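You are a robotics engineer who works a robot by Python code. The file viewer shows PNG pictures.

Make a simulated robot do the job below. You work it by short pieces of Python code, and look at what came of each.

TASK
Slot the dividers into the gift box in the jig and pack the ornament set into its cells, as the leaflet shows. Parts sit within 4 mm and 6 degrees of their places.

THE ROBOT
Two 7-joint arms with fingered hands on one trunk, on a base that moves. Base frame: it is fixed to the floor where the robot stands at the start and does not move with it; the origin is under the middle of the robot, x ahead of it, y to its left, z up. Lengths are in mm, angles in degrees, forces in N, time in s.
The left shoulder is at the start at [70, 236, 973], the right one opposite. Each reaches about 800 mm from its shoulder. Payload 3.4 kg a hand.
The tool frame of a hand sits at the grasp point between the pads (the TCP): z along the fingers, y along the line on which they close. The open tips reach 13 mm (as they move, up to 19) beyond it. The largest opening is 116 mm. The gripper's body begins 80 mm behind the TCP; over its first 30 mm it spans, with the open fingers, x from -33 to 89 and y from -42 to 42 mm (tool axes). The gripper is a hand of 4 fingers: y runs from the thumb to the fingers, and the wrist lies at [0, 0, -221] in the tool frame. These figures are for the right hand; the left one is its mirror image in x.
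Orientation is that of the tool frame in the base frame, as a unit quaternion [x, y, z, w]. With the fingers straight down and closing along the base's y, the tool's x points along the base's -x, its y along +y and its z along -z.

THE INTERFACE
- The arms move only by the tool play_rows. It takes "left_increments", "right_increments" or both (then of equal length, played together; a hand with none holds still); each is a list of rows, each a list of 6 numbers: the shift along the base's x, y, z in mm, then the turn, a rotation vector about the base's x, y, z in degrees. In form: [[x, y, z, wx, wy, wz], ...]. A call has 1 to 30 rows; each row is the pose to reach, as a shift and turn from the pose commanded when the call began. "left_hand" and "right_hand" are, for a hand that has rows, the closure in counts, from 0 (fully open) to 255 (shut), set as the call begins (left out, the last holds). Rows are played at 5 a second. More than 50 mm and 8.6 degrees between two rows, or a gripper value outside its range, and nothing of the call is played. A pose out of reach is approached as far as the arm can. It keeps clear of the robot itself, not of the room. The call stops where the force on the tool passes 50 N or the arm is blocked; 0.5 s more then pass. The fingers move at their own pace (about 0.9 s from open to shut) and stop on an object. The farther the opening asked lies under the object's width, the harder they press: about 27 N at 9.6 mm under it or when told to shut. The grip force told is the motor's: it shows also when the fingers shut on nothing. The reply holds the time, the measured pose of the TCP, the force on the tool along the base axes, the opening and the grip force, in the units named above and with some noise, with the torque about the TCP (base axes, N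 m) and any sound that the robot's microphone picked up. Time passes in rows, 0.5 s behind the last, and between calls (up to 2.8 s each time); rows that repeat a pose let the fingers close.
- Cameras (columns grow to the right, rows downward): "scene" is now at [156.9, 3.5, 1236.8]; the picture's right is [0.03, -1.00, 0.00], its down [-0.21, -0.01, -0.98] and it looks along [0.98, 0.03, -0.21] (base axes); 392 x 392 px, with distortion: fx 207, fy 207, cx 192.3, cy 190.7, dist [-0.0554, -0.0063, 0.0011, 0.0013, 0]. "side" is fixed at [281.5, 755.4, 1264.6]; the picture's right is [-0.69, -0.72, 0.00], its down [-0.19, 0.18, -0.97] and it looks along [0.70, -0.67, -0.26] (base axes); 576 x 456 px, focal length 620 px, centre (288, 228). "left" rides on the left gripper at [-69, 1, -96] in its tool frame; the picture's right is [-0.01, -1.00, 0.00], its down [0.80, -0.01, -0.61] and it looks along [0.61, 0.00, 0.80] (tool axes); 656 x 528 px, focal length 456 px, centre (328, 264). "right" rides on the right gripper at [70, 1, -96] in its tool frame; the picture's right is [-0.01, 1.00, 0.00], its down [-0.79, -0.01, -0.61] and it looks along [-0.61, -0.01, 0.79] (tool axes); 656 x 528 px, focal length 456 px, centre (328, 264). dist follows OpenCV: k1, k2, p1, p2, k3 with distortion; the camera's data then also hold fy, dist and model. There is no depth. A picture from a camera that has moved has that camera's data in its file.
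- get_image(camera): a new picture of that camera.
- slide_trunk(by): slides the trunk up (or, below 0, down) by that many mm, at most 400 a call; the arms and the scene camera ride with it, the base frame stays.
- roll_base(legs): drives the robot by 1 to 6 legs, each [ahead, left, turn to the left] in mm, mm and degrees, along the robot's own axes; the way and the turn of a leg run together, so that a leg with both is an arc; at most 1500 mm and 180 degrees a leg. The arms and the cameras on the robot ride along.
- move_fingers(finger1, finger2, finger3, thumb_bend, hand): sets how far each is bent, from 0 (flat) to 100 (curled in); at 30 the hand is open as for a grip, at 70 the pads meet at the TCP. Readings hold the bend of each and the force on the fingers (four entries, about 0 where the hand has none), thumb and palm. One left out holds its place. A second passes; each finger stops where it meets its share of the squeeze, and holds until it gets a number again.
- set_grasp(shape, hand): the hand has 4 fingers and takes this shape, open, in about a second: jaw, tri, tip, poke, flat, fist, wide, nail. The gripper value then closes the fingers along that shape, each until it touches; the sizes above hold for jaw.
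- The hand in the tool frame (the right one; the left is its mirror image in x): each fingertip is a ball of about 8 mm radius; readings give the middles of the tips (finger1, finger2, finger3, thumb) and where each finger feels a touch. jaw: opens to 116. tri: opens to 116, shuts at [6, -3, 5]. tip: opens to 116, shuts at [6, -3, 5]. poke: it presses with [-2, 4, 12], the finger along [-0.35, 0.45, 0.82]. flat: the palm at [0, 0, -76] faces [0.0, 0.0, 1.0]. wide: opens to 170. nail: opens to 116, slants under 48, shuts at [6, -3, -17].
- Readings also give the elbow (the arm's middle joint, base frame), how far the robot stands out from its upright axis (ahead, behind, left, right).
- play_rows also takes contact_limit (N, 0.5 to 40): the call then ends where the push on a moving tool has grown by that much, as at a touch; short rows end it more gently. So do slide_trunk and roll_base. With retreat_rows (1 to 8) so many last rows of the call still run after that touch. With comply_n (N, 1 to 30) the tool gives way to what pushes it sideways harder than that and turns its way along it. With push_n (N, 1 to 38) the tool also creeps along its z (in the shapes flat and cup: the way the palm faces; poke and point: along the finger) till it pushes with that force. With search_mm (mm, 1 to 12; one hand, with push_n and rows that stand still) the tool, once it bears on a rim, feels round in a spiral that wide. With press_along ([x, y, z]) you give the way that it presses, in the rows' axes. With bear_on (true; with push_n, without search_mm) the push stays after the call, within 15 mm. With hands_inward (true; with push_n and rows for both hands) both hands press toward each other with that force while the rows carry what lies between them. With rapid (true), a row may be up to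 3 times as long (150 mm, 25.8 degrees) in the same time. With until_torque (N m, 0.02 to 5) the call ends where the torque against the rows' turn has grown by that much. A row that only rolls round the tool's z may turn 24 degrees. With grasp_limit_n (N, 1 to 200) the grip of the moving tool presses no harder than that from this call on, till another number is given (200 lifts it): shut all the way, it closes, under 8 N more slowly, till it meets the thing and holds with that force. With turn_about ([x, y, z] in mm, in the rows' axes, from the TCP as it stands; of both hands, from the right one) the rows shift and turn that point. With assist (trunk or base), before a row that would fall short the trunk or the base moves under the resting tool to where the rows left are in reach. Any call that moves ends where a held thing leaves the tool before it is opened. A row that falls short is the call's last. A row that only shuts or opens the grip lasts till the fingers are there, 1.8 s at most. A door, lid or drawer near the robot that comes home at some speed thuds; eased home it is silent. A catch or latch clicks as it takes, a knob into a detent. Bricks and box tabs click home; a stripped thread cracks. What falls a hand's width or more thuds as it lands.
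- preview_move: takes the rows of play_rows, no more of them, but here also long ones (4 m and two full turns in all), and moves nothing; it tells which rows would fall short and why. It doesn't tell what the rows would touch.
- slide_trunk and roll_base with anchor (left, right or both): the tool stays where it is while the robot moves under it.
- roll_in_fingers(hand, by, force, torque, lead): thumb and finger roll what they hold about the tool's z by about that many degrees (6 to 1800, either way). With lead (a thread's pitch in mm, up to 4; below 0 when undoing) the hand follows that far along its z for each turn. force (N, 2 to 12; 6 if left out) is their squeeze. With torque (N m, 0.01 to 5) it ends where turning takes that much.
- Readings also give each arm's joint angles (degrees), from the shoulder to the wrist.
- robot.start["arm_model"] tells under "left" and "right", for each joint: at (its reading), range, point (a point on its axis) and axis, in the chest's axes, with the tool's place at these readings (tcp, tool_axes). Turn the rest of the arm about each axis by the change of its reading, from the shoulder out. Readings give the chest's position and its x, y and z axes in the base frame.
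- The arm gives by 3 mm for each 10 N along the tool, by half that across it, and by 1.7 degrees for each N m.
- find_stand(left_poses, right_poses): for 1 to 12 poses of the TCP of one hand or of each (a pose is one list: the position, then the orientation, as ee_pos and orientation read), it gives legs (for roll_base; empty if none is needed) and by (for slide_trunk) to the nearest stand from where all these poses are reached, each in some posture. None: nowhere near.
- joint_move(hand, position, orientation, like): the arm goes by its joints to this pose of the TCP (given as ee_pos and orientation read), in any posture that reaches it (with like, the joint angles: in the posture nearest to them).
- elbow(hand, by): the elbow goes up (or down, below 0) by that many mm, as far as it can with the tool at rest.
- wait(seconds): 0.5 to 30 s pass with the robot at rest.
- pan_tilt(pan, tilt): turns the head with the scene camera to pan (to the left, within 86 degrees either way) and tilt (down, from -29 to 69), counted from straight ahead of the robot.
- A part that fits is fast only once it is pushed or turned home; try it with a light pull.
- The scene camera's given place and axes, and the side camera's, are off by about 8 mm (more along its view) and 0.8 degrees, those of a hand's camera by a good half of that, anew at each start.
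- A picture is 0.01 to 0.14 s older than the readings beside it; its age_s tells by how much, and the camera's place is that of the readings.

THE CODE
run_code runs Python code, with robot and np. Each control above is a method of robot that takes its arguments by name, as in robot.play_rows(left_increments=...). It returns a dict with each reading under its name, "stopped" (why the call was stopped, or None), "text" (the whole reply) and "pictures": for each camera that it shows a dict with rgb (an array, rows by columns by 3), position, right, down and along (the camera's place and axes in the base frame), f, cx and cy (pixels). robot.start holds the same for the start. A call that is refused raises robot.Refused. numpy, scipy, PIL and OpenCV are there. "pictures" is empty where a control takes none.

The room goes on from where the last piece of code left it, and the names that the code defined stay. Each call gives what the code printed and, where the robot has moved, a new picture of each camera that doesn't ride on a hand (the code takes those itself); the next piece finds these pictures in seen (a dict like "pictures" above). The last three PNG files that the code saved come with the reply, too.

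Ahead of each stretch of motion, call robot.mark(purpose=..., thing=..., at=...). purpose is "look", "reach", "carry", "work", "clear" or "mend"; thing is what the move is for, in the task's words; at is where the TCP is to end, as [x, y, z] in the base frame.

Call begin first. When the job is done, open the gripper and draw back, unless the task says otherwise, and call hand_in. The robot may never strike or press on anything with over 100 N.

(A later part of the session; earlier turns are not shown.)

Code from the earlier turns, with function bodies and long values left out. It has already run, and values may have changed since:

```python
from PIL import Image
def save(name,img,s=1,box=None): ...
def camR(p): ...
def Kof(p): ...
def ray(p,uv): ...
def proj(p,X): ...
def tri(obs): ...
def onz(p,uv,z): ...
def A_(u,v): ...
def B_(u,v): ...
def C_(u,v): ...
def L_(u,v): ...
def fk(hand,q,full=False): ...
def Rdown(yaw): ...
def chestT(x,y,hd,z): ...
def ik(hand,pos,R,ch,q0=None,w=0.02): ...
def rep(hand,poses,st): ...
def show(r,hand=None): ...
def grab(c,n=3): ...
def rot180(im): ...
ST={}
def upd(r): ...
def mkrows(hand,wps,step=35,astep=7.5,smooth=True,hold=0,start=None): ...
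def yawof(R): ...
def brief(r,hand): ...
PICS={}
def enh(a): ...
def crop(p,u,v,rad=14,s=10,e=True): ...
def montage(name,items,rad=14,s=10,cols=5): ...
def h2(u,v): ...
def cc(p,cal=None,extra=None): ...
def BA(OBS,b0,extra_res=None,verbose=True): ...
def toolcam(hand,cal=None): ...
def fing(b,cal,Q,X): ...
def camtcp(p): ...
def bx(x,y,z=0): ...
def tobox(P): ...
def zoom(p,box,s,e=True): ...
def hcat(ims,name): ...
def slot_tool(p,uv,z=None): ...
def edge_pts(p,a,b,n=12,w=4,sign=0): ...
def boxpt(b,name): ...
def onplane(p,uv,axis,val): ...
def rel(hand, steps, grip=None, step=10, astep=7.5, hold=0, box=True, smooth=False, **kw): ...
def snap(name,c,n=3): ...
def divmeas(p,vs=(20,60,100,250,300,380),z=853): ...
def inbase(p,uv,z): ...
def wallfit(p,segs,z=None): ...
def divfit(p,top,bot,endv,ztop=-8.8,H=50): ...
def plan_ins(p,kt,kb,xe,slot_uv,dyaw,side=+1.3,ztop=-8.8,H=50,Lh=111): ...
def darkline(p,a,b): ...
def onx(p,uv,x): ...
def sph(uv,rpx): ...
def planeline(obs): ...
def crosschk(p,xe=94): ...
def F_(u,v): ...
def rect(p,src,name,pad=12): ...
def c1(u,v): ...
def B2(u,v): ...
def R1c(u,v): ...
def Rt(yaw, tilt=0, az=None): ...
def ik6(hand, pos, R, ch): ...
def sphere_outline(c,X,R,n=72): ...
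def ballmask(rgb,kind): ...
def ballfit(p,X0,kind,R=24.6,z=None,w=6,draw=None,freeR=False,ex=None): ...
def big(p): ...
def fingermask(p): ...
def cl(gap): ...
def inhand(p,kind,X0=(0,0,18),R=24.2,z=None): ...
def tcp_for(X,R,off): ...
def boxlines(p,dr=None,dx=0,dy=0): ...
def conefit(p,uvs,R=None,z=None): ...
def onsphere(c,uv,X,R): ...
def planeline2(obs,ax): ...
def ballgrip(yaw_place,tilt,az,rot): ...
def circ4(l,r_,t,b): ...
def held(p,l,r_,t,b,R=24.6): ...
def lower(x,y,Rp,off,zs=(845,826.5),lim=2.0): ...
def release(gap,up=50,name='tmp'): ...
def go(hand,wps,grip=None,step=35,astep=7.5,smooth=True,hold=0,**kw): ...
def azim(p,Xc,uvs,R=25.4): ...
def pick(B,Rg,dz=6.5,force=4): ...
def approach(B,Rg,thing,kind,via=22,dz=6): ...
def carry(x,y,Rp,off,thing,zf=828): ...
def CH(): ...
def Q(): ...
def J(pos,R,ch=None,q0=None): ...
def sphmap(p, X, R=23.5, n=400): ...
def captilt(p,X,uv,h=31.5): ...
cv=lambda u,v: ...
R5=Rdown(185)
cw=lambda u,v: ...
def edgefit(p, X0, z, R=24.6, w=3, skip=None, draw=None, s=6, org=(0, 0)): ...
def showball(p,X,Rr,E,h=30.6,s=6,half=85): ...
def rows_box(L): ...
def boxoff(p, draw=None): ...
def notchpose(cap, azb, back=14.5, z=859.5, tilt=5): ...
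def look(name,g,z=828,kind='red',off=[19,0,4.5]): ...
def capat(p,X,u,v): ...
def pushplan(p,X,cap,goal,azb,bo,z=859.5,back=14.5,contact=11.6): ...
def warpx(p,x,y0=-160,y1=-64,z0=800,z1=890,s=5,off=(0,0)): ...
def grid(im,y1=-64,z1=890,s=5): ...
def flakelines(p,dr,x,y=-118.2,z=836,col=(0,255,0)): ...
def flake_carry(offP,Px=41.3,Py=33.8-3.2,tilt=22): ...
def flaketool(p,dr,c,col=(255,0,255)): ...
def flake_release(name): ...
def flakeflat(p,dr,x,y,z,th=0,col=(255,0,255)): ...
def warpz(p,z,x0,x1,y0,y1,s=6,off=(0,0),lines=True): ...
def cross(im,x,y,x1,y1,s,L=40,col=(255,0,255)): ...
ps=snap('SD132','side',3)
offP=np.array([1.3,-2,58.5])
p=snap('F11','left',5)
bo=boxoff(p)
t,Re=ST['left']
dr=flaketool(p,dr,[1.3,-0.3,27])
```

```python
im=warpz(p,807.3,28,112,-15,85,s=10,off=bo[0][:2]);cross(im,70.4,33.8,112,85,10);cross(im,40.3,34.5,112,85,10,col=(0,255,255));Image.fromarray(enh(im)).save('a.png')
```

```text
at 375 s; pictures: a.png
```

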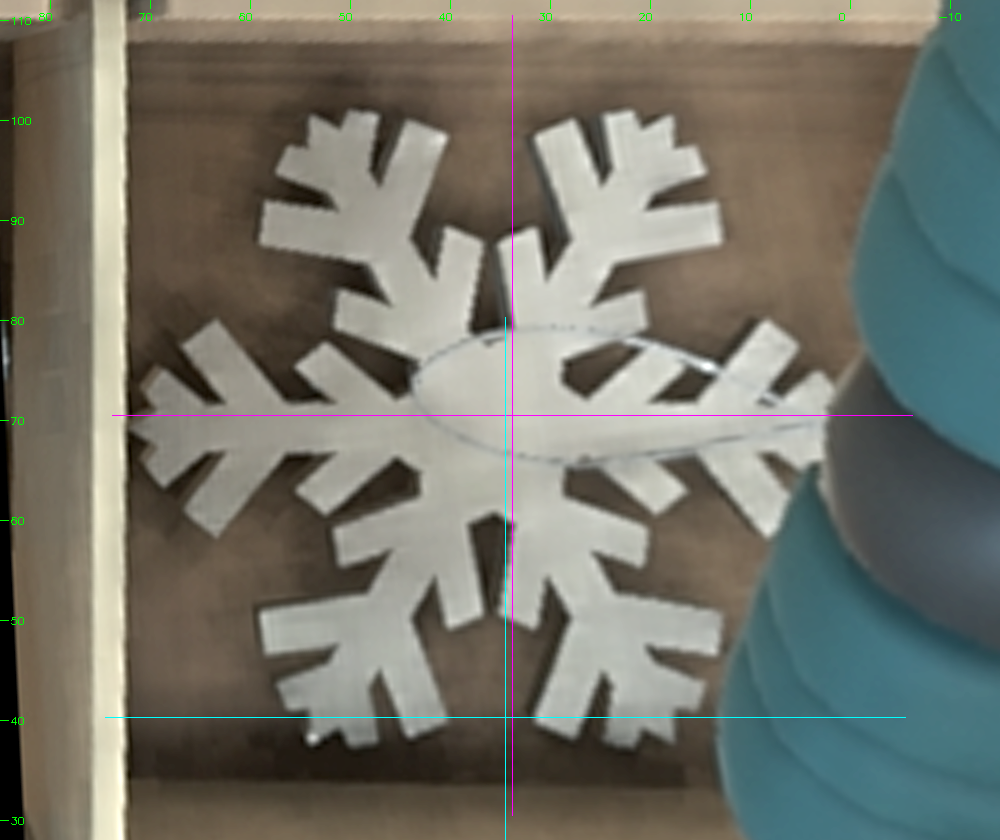

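```python
r=rel('left',[(-0.5,0,-12),(-1,0,-30),(-2.5,0,-44),(-3.3,0,-51)],step=10,contact_limit=2.5)
p=snap('F12','left',5);bo=boxoff(p);print(bo)
t,Re=ST['left'];print('P',tobox(t+Re.apply(offP))-np.r_[bo[0][:2],0])
dr=big(p);dr=flaketool(p,dr,[1.3,-0.3,27]);Image.fromarray(dr).save('a.png')
```

```text
t 377.4 stop None pos [1066.0, 231.2, 865.8] yaw 95.01 z [-0.371, -0.03, -0.928] F [-0.2, 0.8, -0.4] M [-0.02, -0.04, 0.04] gap 0.5 gf 5.2 q [43.3, 78.6, -66.1, 81.7, -87.5, 87.3, 20.7]
    ["left joints allow a turn about the tool's z of: [190.0, -150.0]"]
   box [ 62.5  31.9 865.8]
(array([ 1.1, -2.9, -0.3]), 41, 16)
P [ 40.7  33.5 811.3]
at 377 s; pictures: scene, side, a.png
```

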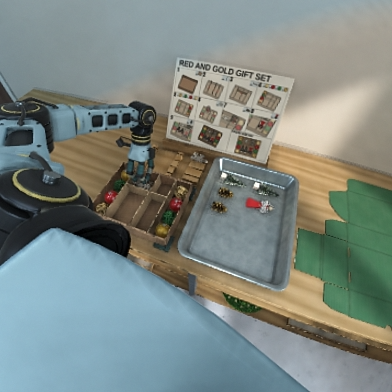

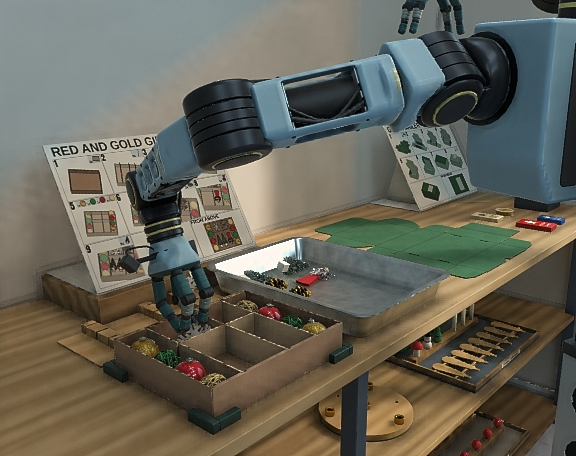

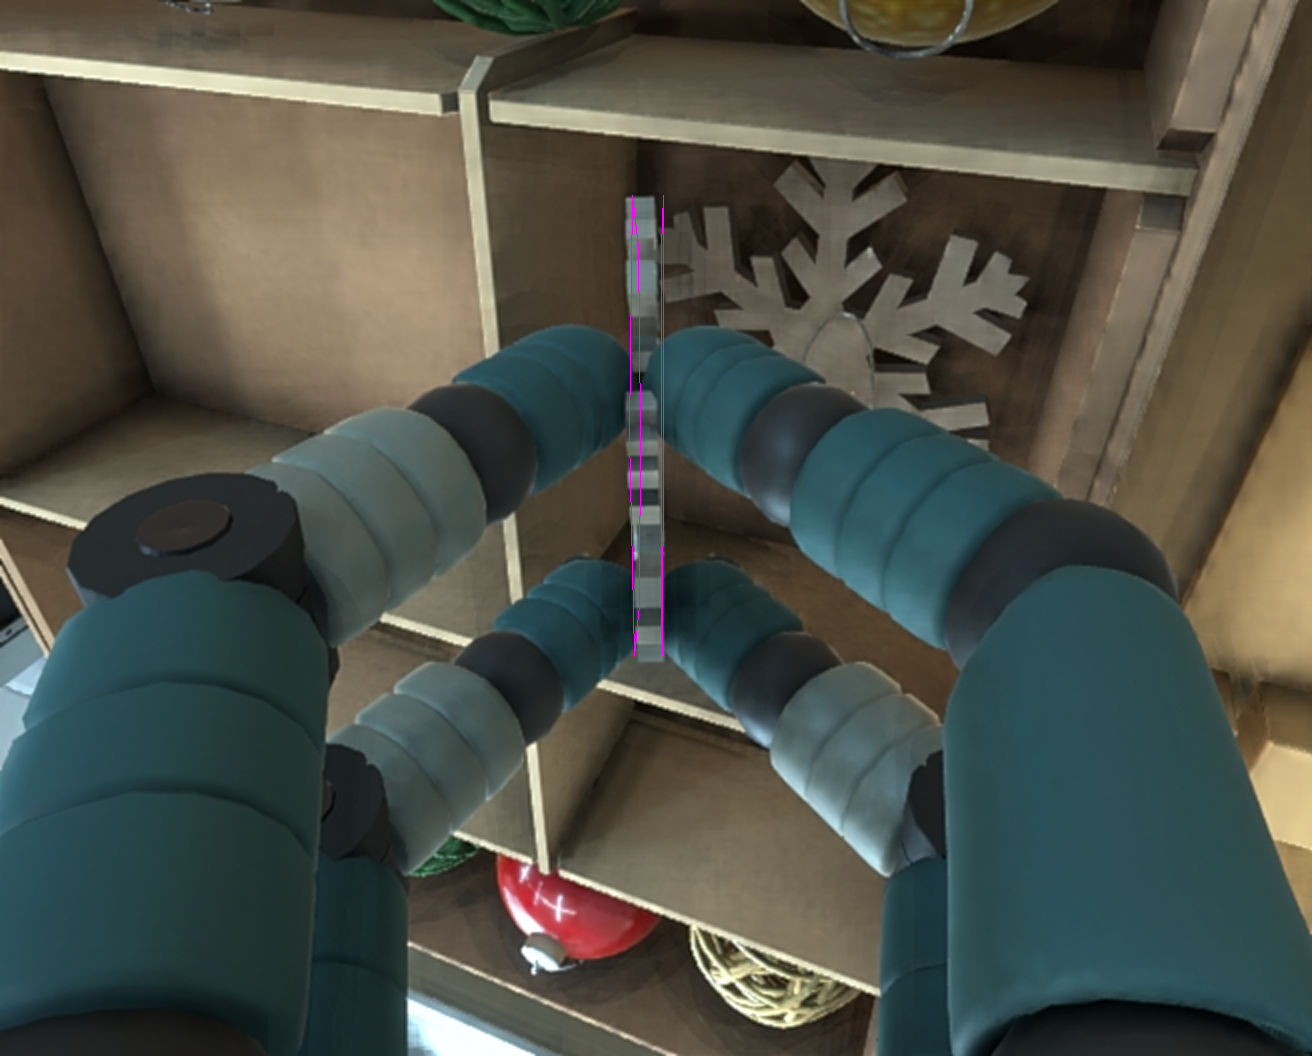

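```python
r=rel('left',[(-0.3,0.8,-2),(-0.3,0.8,-3.2),(-0.3,0.8,-4.0),(-0.3,0.8,-4.7)],step=10,contact_limit=1.5)
p=snap('F13','left',5);bo=boxoff(p);print(bo)
t,Re=ST['left'];print('P',tobox(t+Re.apply(offP))-np.r_[bo[0][:2],0])
dr=big(p);dr=flaketool(p,dr,[1.3,-0.3,27]);Image.fromarray(dr).save('a.png')
```

```text
t 378.4 stop None pos [1064.5, 232.7, 861.9] yaw 95.01 z [-0.371, -0.03, -0.928] F [0.4, 0.3, 0.0] M [-0.02, 0.02, 0.0] gap 0.5 gf 5.1 q [43.0, 78.3, -66.3, 81.2, -87.6, 86.7, 20.4]
    ["left joints allow a turn about the tool's z of: [190.0, -150.0]"]
   box [ 61.1  33.5 861.9]
(array([ 0.1, -2.6, -0.7]), 47, 16)
P [ 41.   34.4 807.4]
at 378 s; pictures: scene, side, a.png
```

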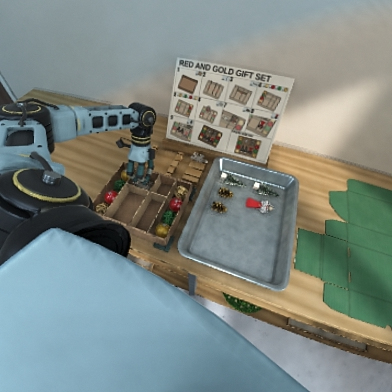

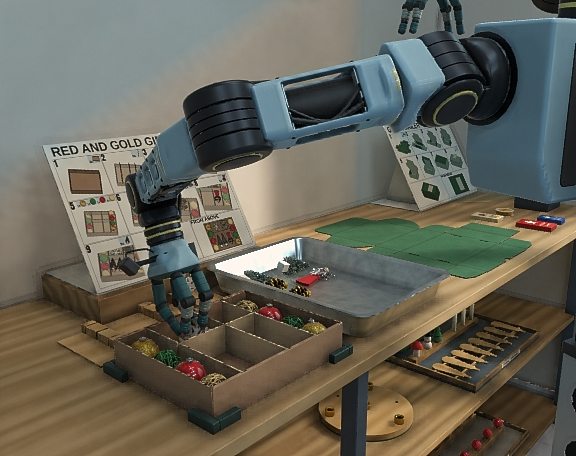

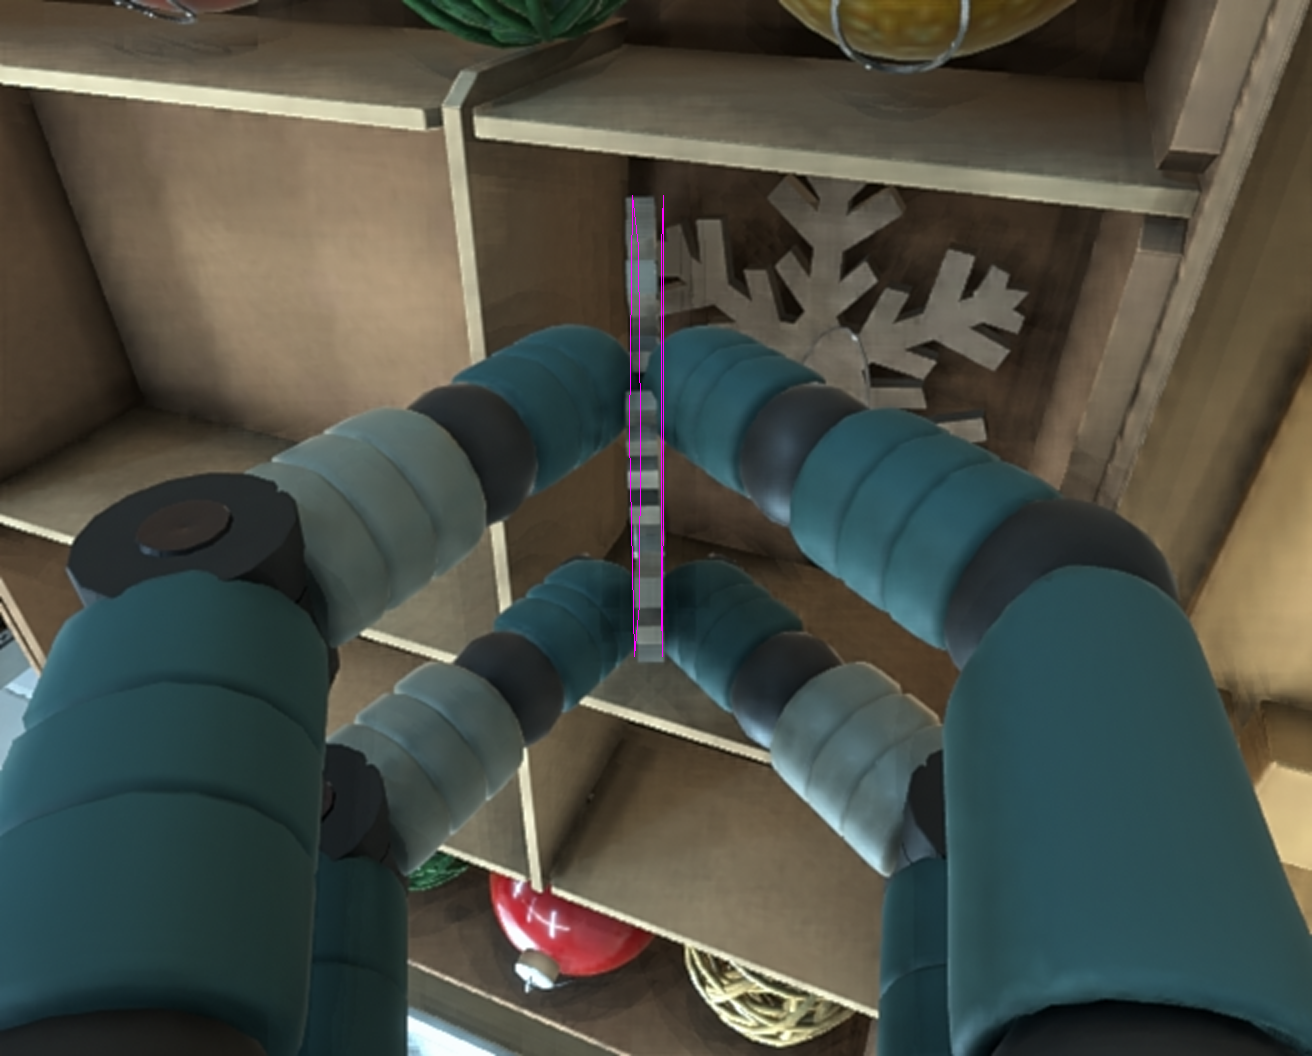

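```python
r=rel('left',[(-0.3,0,-0.7),(-0.5,0,-1.4)],step=10,contact_limit=1.2)
p=snap('F14','left',5);bo=boxoff(p);print(bo)
t,Re=ST['left'];print('P',tobox(t+Re.apply(offP))-np.r_[bo[0][:2],0])
dr=big(p);dr=flaketool(p,dr,[1.3,-0.3,27]);Image.fromarray(dr).save('a.png')
```

```text
t 379.1 stop None pos [1063.4, 231.9, 861.0] yaw 95.01 z [-0.371, -0.03, -0.928] F [0.0, 0.1, -0.6] M [-0.03, 0.02, 0.02] gap 0.5 gf 5.1 q [42.8, 78.3, -66.4, 81.4, -87.6, 86.5, 20.5]
    ["left joints allow a turn about the tool's z of: [190.0, -150.0]"]
   box [ 60.   32.8 861. ]
(array([-0.5, -2.7, -0.7]), 48, 16)
P [ 40.2  34.3 806.4]
at 379 s; pictures: scene, side, a.png
```

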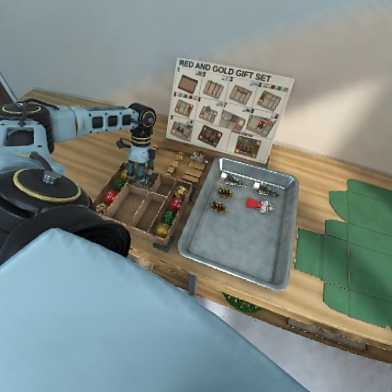

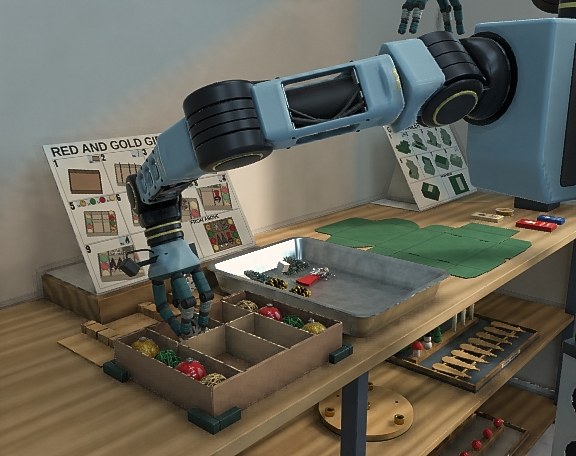

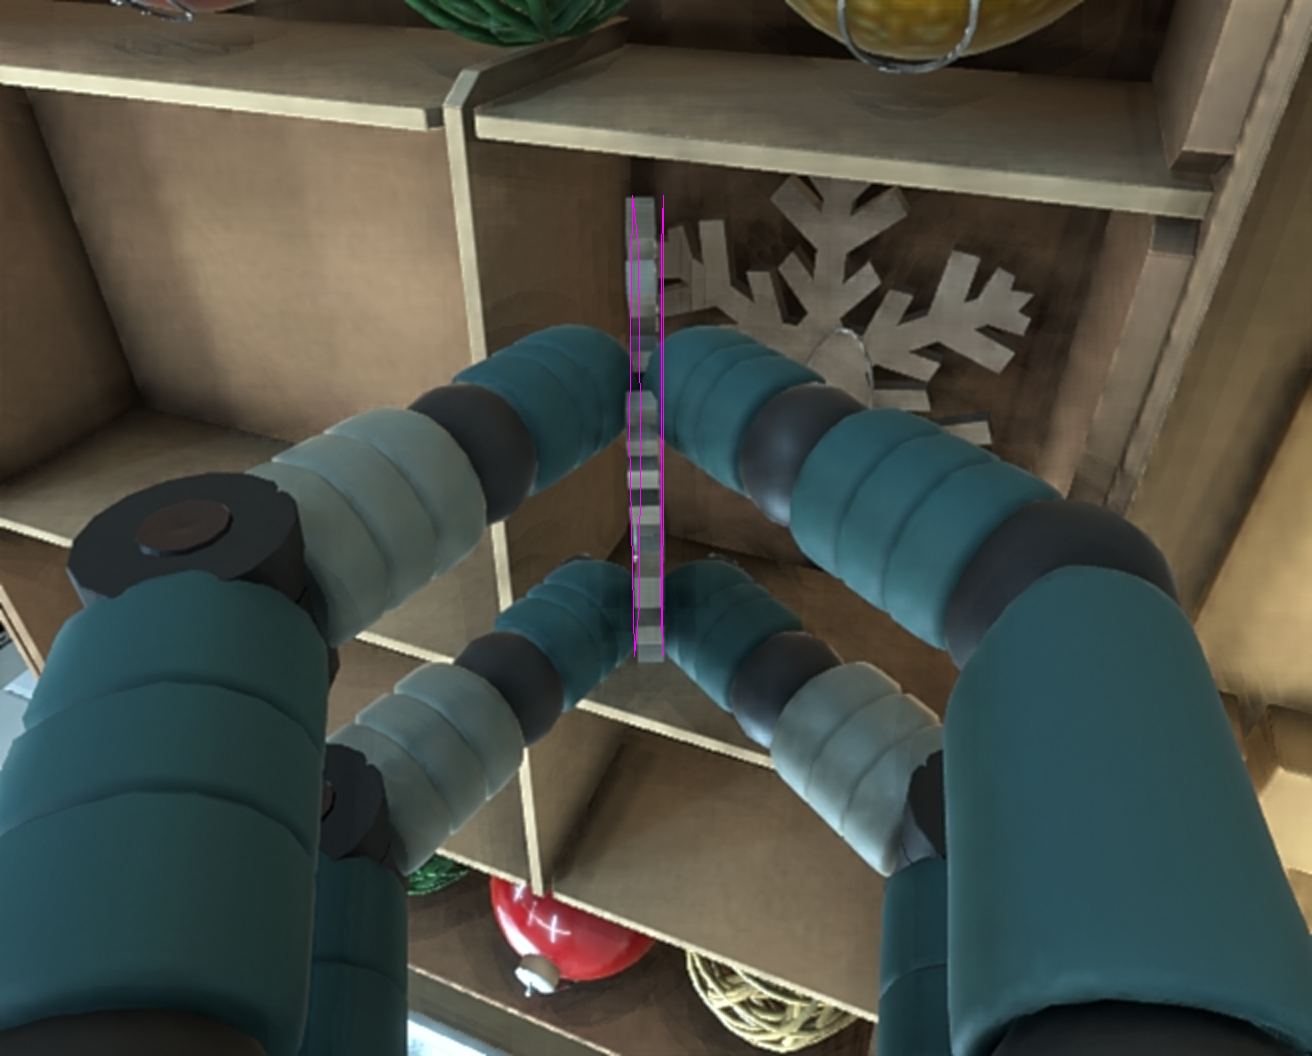

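```python
for n in ['F2','F3','F4','F5','F6','F7','F12','F13','F14']:
    q=PICS[n];t,Re=camtcp(q);print(n,tobox(t),tobox(q['ee']),tobox(t+Re.apply(offP)),q['tips'])
print(ST['r']['text'])
```

```text
F2 [ 168.7 -116.2  865.4] [ 168.7 -115.8  865.2] [ 170.4 -117.4  806.8] [[-19.5, 16.9, 3.6], [19.3, 16.9, 4.5], [18.8, -17.1, 4.7], [-18.9, -16.3, 5.0]]
F3 [ 168.8 -116.2  865.1] [ 168.8 -115.8  865. ] [ 170.5 -117.4  806.6] [[-19.0, 8.7, 4.0], [19.4, 8.1, 5.1], [18.6, -8.1, 4.9], [-18.8, -7.5, 4.3]]
F4 [ 61.3  32.5 921.5] [ 61.8  33.7 921.7] [ 41.3  31.1 866.5] [[-19.0, 8.7, 4.0], [19.4, 8.1, 5.1], [18.6, -8.1, 4.9], [-18.8, -7.5, 4.3]]
F5 [ 59.9  31.9 864.8] [ 61.   32.4 865.4] [ 40.   30.4 809.8] [[-18.9, 8.6, 2.8], [19.4, 8.1, 5.1], [18.6, -8.1, 4.9], [-18.8, -7.5, 4.3]]
F6 [ 61.6  33.6 860.2] [ 61.5  34.1 860.7] [ 41.6  32.3 805.2] [[-18.4, 9.5, 4.0], [19.4, 8.1, 5.1], [18.6, -8.1, 4.9], [-18.9, -7.3, 4.6]]
F7 [ 76.2  32.2 903.9] [ 76.7  32.4 903.3] [ 67.6  30.6 846.1] [[-19.3, 15.0, 5.5], [18.3, 14.4, 6.4], [18.9, -13.5, 4.6], [-18.8, -14.0, 5.6]]
F12 [ 61.8  31.7 866.4] [ 62.5  31.9 865.8] [ 41.8  30.6 811.4] [[-18.9, 8.2, 5.0], [18.8, 8.2, 4.4], [19.2, -7.9, 4.1], [-18.7, -6.7, 3.6]]
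F13 [ 60.9  33.  862.4] [ 61.1  33.5 861.9] [ 41.1  31.8 807.4] [[-18.9, 8.2, 5.0], [18.8, 8.2, 4.4], [19.2, -7.9, 4.1], [-18.7, -6.7, 3.6]]
F14 [ 59.6  32.7 861.4] [ 60.   32.8 861. ] [ 39.7  31.5 806.4] [[-18.9, 8.2, 5.0], [18.8, 8.2, 4.4], [19.2, -7.9, 4.1], [-18.7, -6.7, 3.6]]
clock: 379.1
left_ee_pos: [1063.4, 231.9, 861.0]
left_orientation: [0.724, -0.663, -0.129, 0.139]
left_force: [0.0, 0.1, -0.6]
left_moment: [-0.03, 0.02, 0.02]
left_finger_gap: 0.5
left_gripper_force: 5.1
left_shape: jaw
left_bend: [70.0, 70.0, 70.0, 70.0]
left_finger forces: [4.7, 4.7, 4.4, 0.0, 4.6, 0.1]
left_fingertips: [[-18.9, 8.2, 5.0], [18.8, 8.2, 4.4], [19.2, -7.9, 4.1], [-18.7, -6.7, 3.6]]
left_touch: [[-18.8, 3.4, 5.3], [17.4, 2.2, 3.2], [19.2, -3.7, 3.8], [-17.8, -2.1, 3.6]]
left_joint angles: [42.8, 78.3, -66.4, 81.4, -87.6, 86.5, 20.5]
left_elbow: [871.3, 293.3, 1196.9]
right_ee_pos: [1097.0, -450.2, 1336.7]
right_orientation: [0.132, 0.991, -0.001, -0.001]
right_force: [0.4, -0.4, -0.2]
right_moment: [-0.01, 0.02, 0.02]
right_finger_gap: 115.8
right_gripper_force: 0.0
right_shape: jaw
right_bend: [30.0, 30.0, 30.0, 30.0]
right_finger forces: [0.0, 0.0, 0.0, 0.0, 0.1, 0.0]
right_fingertips: [[19.0, 65.4, 4.8], [-19.5, 65.7, 5.0], [-18.5, -66.0, 4.5], [19.1, -65.7, 4.7]]
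right_joint angles: [130.4, 6.8, -115.6, 30.0, -52.8, 115.2, 112.5]
right_elbow: [826.4, -461.3, 1411.9]
left joints allow a turn about the tool's z of: [190.0, -150.0]
trunk travel left (down, up): [-752.0, 188.0]
robot x, y, heading: [609.7, -155.4, -15.3]
stands out: [594.0, 263.0, 598.0, 313.0]
chest position: [615.7, -152.4, 1245.2]
chest axes: [[0.9653, -0.2611, -0.0026], [0.2611, 0.9653, -0.0014], [0.0029, 0.0007, 1.0]]
head pan, tilt: [42.0, 55.0]
at 379 s; pictures: none, as the robot has not moved
```

```python
r=rel('left',[(0,0,-0.7),(0,0,-1.4),(0,0,-2.0)],step=10,contact_limit=1.2)
p=snap('F15','left',5);bo=boxoff(p);print(bo)
t,Re=ST['left'];print('P',tobox(t+Re.apply(offP))-np.r_[bo[0][:2],0]);print(r['left_finger forces'])
dr=big(p);dr=flaketool(p,dr,[1.3,-0.3,27]);Image.fromarray(dr).save('a.png')
```

```text
t 380.1 stop stopped in row 1 (left hand): the force on the tool changed by as much as was asked; the commanded pose now lies on the row's line, as far along as the tool got pos [1063.5, 231.9, 860.6] yaw 95.04 z [-0.371, -0.033, -0.928] F [-0.4, -0.3, 0.5] M [-0.02, 0.02, -0.01] gap 0.5 gf 4.8 q [42.8, 78.2, -66.3, 81.2, -87.6, 86.5, 20.5]
    ["left joints allow a turn about the tool's z of: [190.0, -150.0]", "stopped in row 1 (left hand): the force on the tool changed by as much as was asked; the commanded pose now lies on the row's line, as far along as the tool got"]
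   box [ 60.1  32.8 860.6]
(array([-0.6, -2.6, -0.8]), 48, 16)
P [ 40.4  34.1 806. ]
[4.7, 5.1, 4.8, 0.0, 4.8, 0.0]
at 380 s; pictures: scene, side, a.png
```

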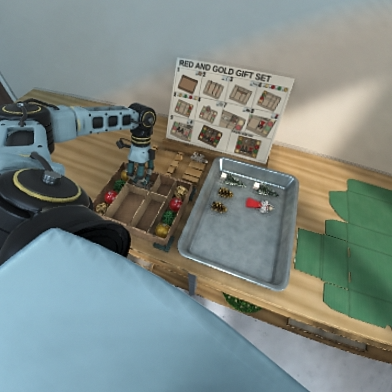

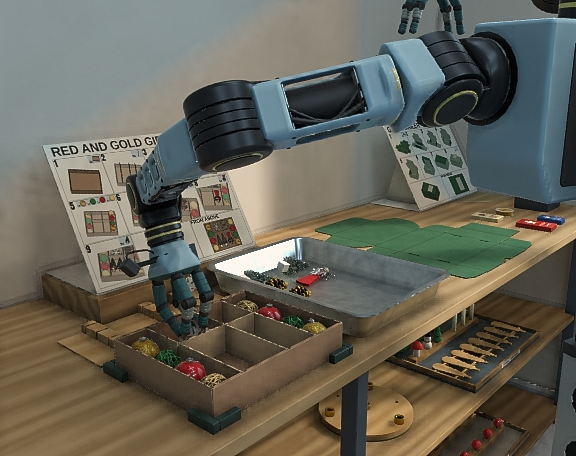

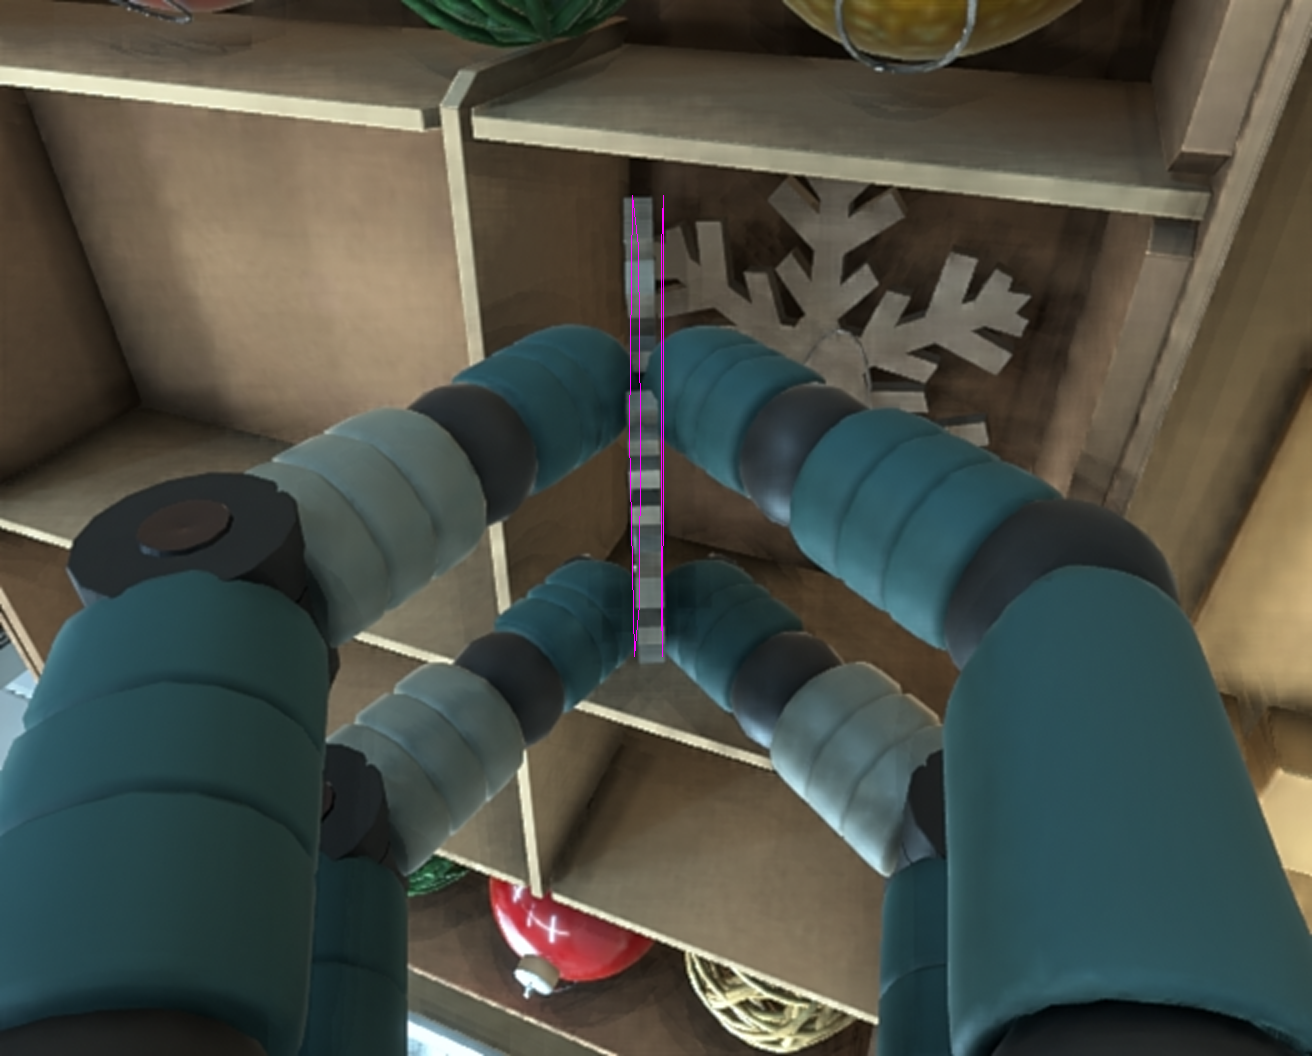

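```python
p,bo=flake_release('F16')
im=warpz(p,811.3,28,112,-15,85,s=10,off=bo[0][:2]);cross(im,70.4,33.8,112,85,10);Image.fromarray(enh(im)).save('a.png');Image.fromarray(big(p)).save('b.png')
```

```text
t 382.9 stop None pos [1077.3, 232.8, 905.7] yaw 94.90 z [-0.19, -0.018, -0.982] F [0.0, 0.0, 0.1] M [0.0, -0.02, 0.02] gap 13.5 gf 0.1 q [43.5, 89.1, -64.0, 94.9, -87.7, 79.3, 24.9]
    ["left joints allow a turn about the tool's z of: [190.0, -140.0]"]
[]
(array([-0. , -3.6,  0.1]), 31, 8)
at 383 s; pictures: scene, side, a.png, b.png
```

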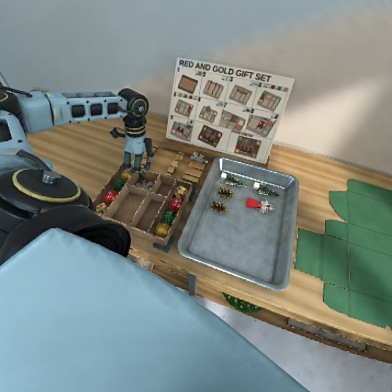

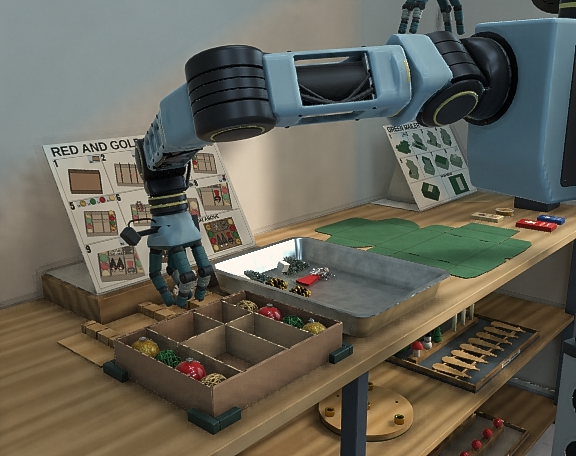

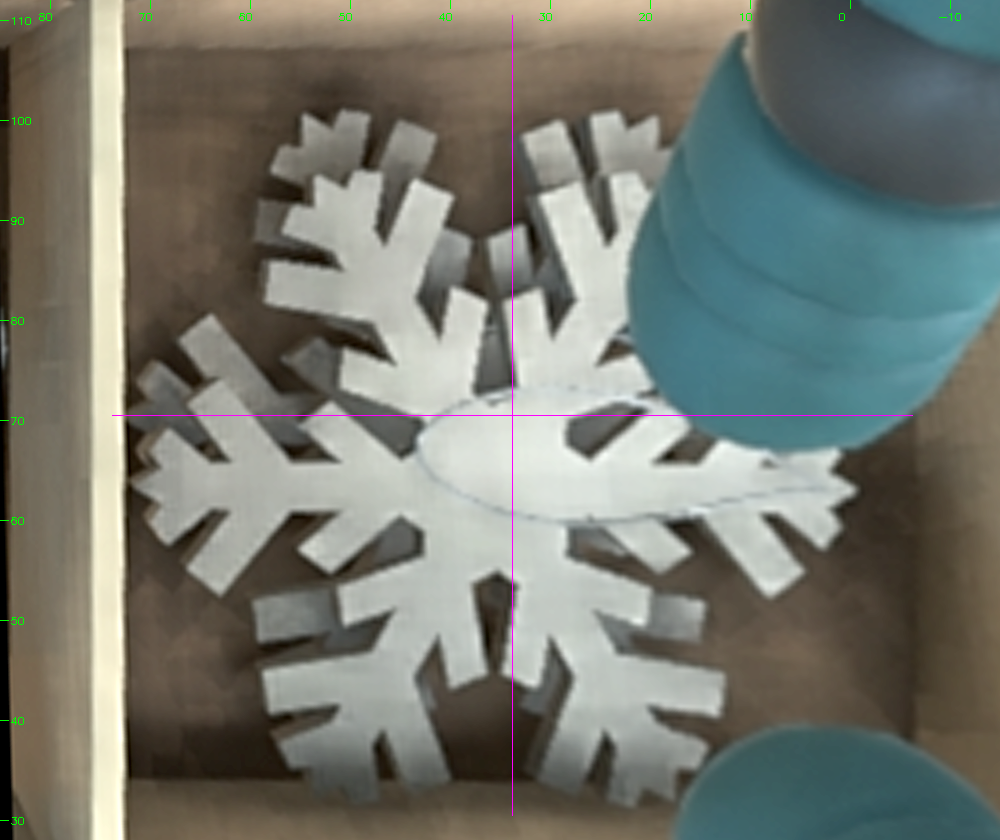

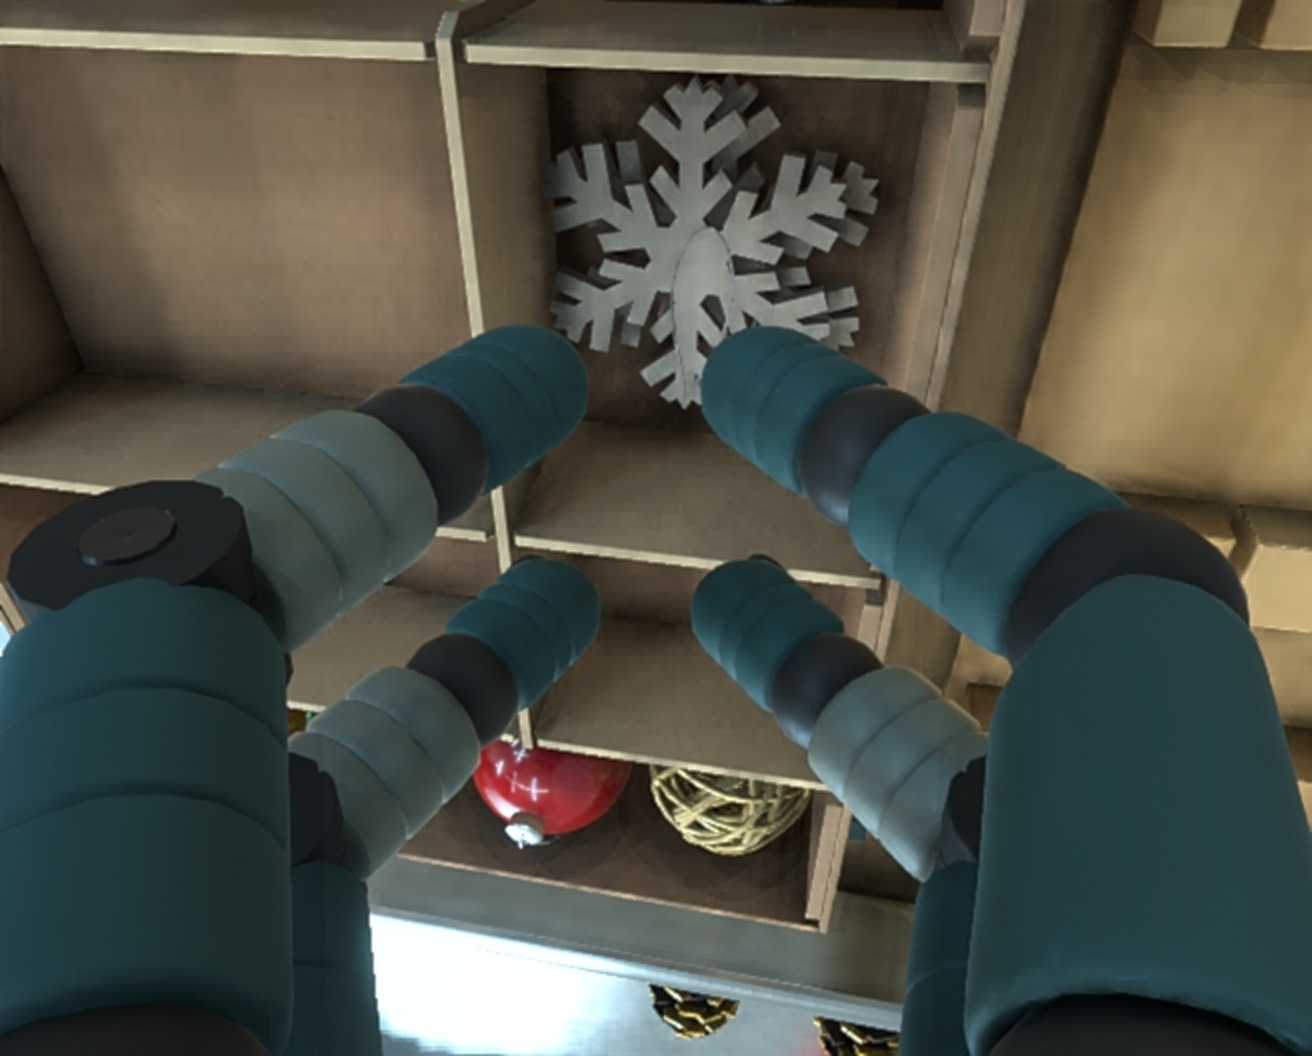

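```python
T=bx(65.5+0.3,35.5-3.0,874)
robot.mark(purpose='mend',thing='snowflake',at=list(bx(72.8,31,824)))
print(J(T,R5),J(bx(66,32,824),R5))
r=go('left',[(T,R5,30)],grip=cl(6),astep=8.4)
p=snap('F17','left',5);bo=boxoff(p);print(bo);print(tobox(ST['left'][0]))
im=warpz(p,811.3,28,112,-15,85,s=10,off=bo[0][:2]);cross(im,70.4,33.8,112,85,10);Image.fromarray(enh(im)).save('a.png');Image.fromarray(big(p)).save('b.png')
```

```text
(array([ 40.,  95., -70., 104., -94.,  60., 121.]), np.float64(0.0)) (array([ 35.,  89., -72.,  98., -97.,  54., 121.]), np.float64(0.0))
t 385.9 stop None pos [1071.0, 232.3, 874.8] yaw -174.61 z [-0.004, 0.002, -1.0] F [0.4, -0.6, -0.7] M [0.0, -0.01, -0.01] gap 6.7 gf 0.0 q [36.4, 95.6, -66.8, 104.2, -93.2, 59.8, 120.9]
    ["left joints allow a turn about the tool's z of: [290.0, -50.0]"]
(array([ 1. , -3.5, -0.4]), 15, 19)
[ 67.2  32.1 874.5]
at 386 s; pictures: scene, side, a.png, b.png
```

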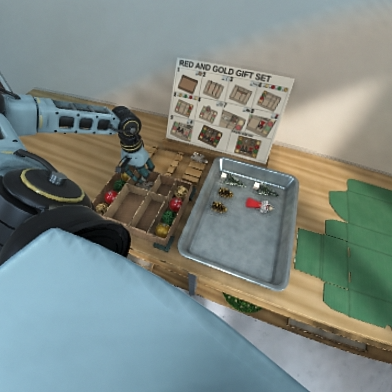

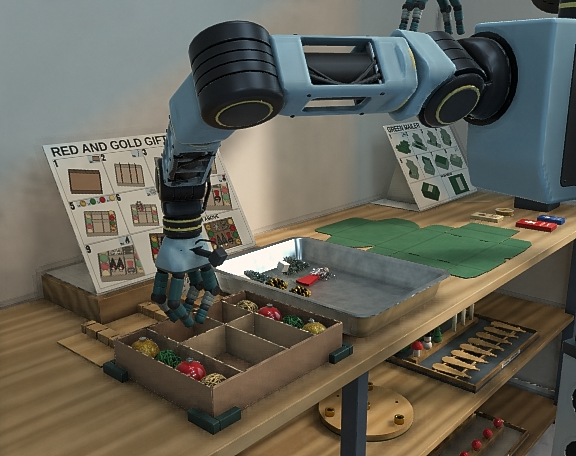

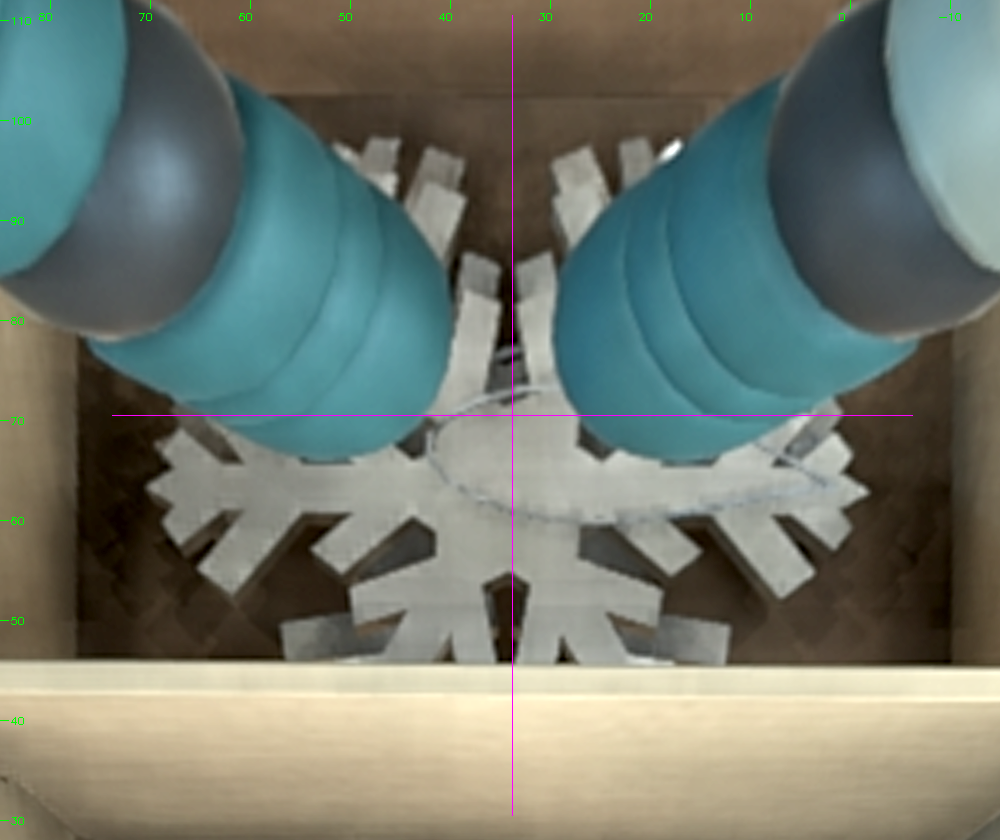

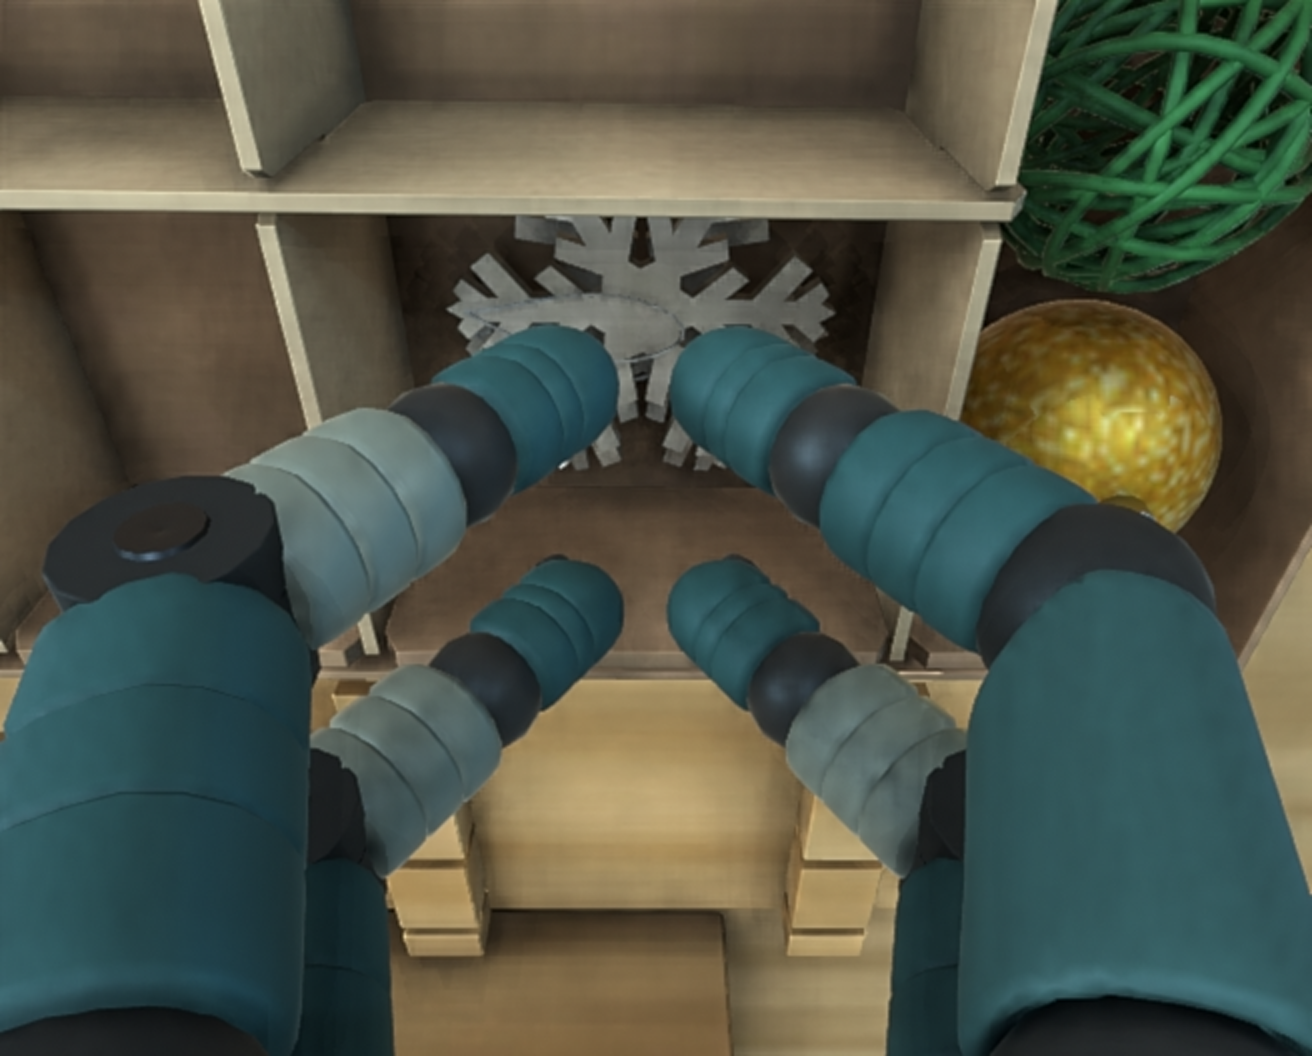

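```python
r=rel('left',[(-0.4,-0.8,-15),(-0.4,-0.8,-35),(-0.4,-0.8,-46.5)],step=10,contact_limit=2)
p=snap('F18','left',5);bo=boxoff(p);print(bo);print(tobox(ST['left'][0]))
Image.fromarray(big(p)).save('b.png')
```

```text
t 388.3 stop None pos [1068.4, 233.3, 829.1] yaw -174.84 z [-0.006, -0.0, -1.0] F [0.1, 0.8, 0.4] M [0.05, 0.02, -0.03] gap 6.7 gf 0.1 q [33.3, 90.2, -69.1, 99.1, -96.3, 54.8, 121.3]
    ["left joints allow a turn about the tool's z of: [290.0, -50.0]"]
   box [ 65.1  33.8 829.1]
(array([ 1.8, -1.6, -0.2]), 3, 8)
[ 65.4  33.3 829. ]
at 388 s; pictures: scene, side, b.png
```

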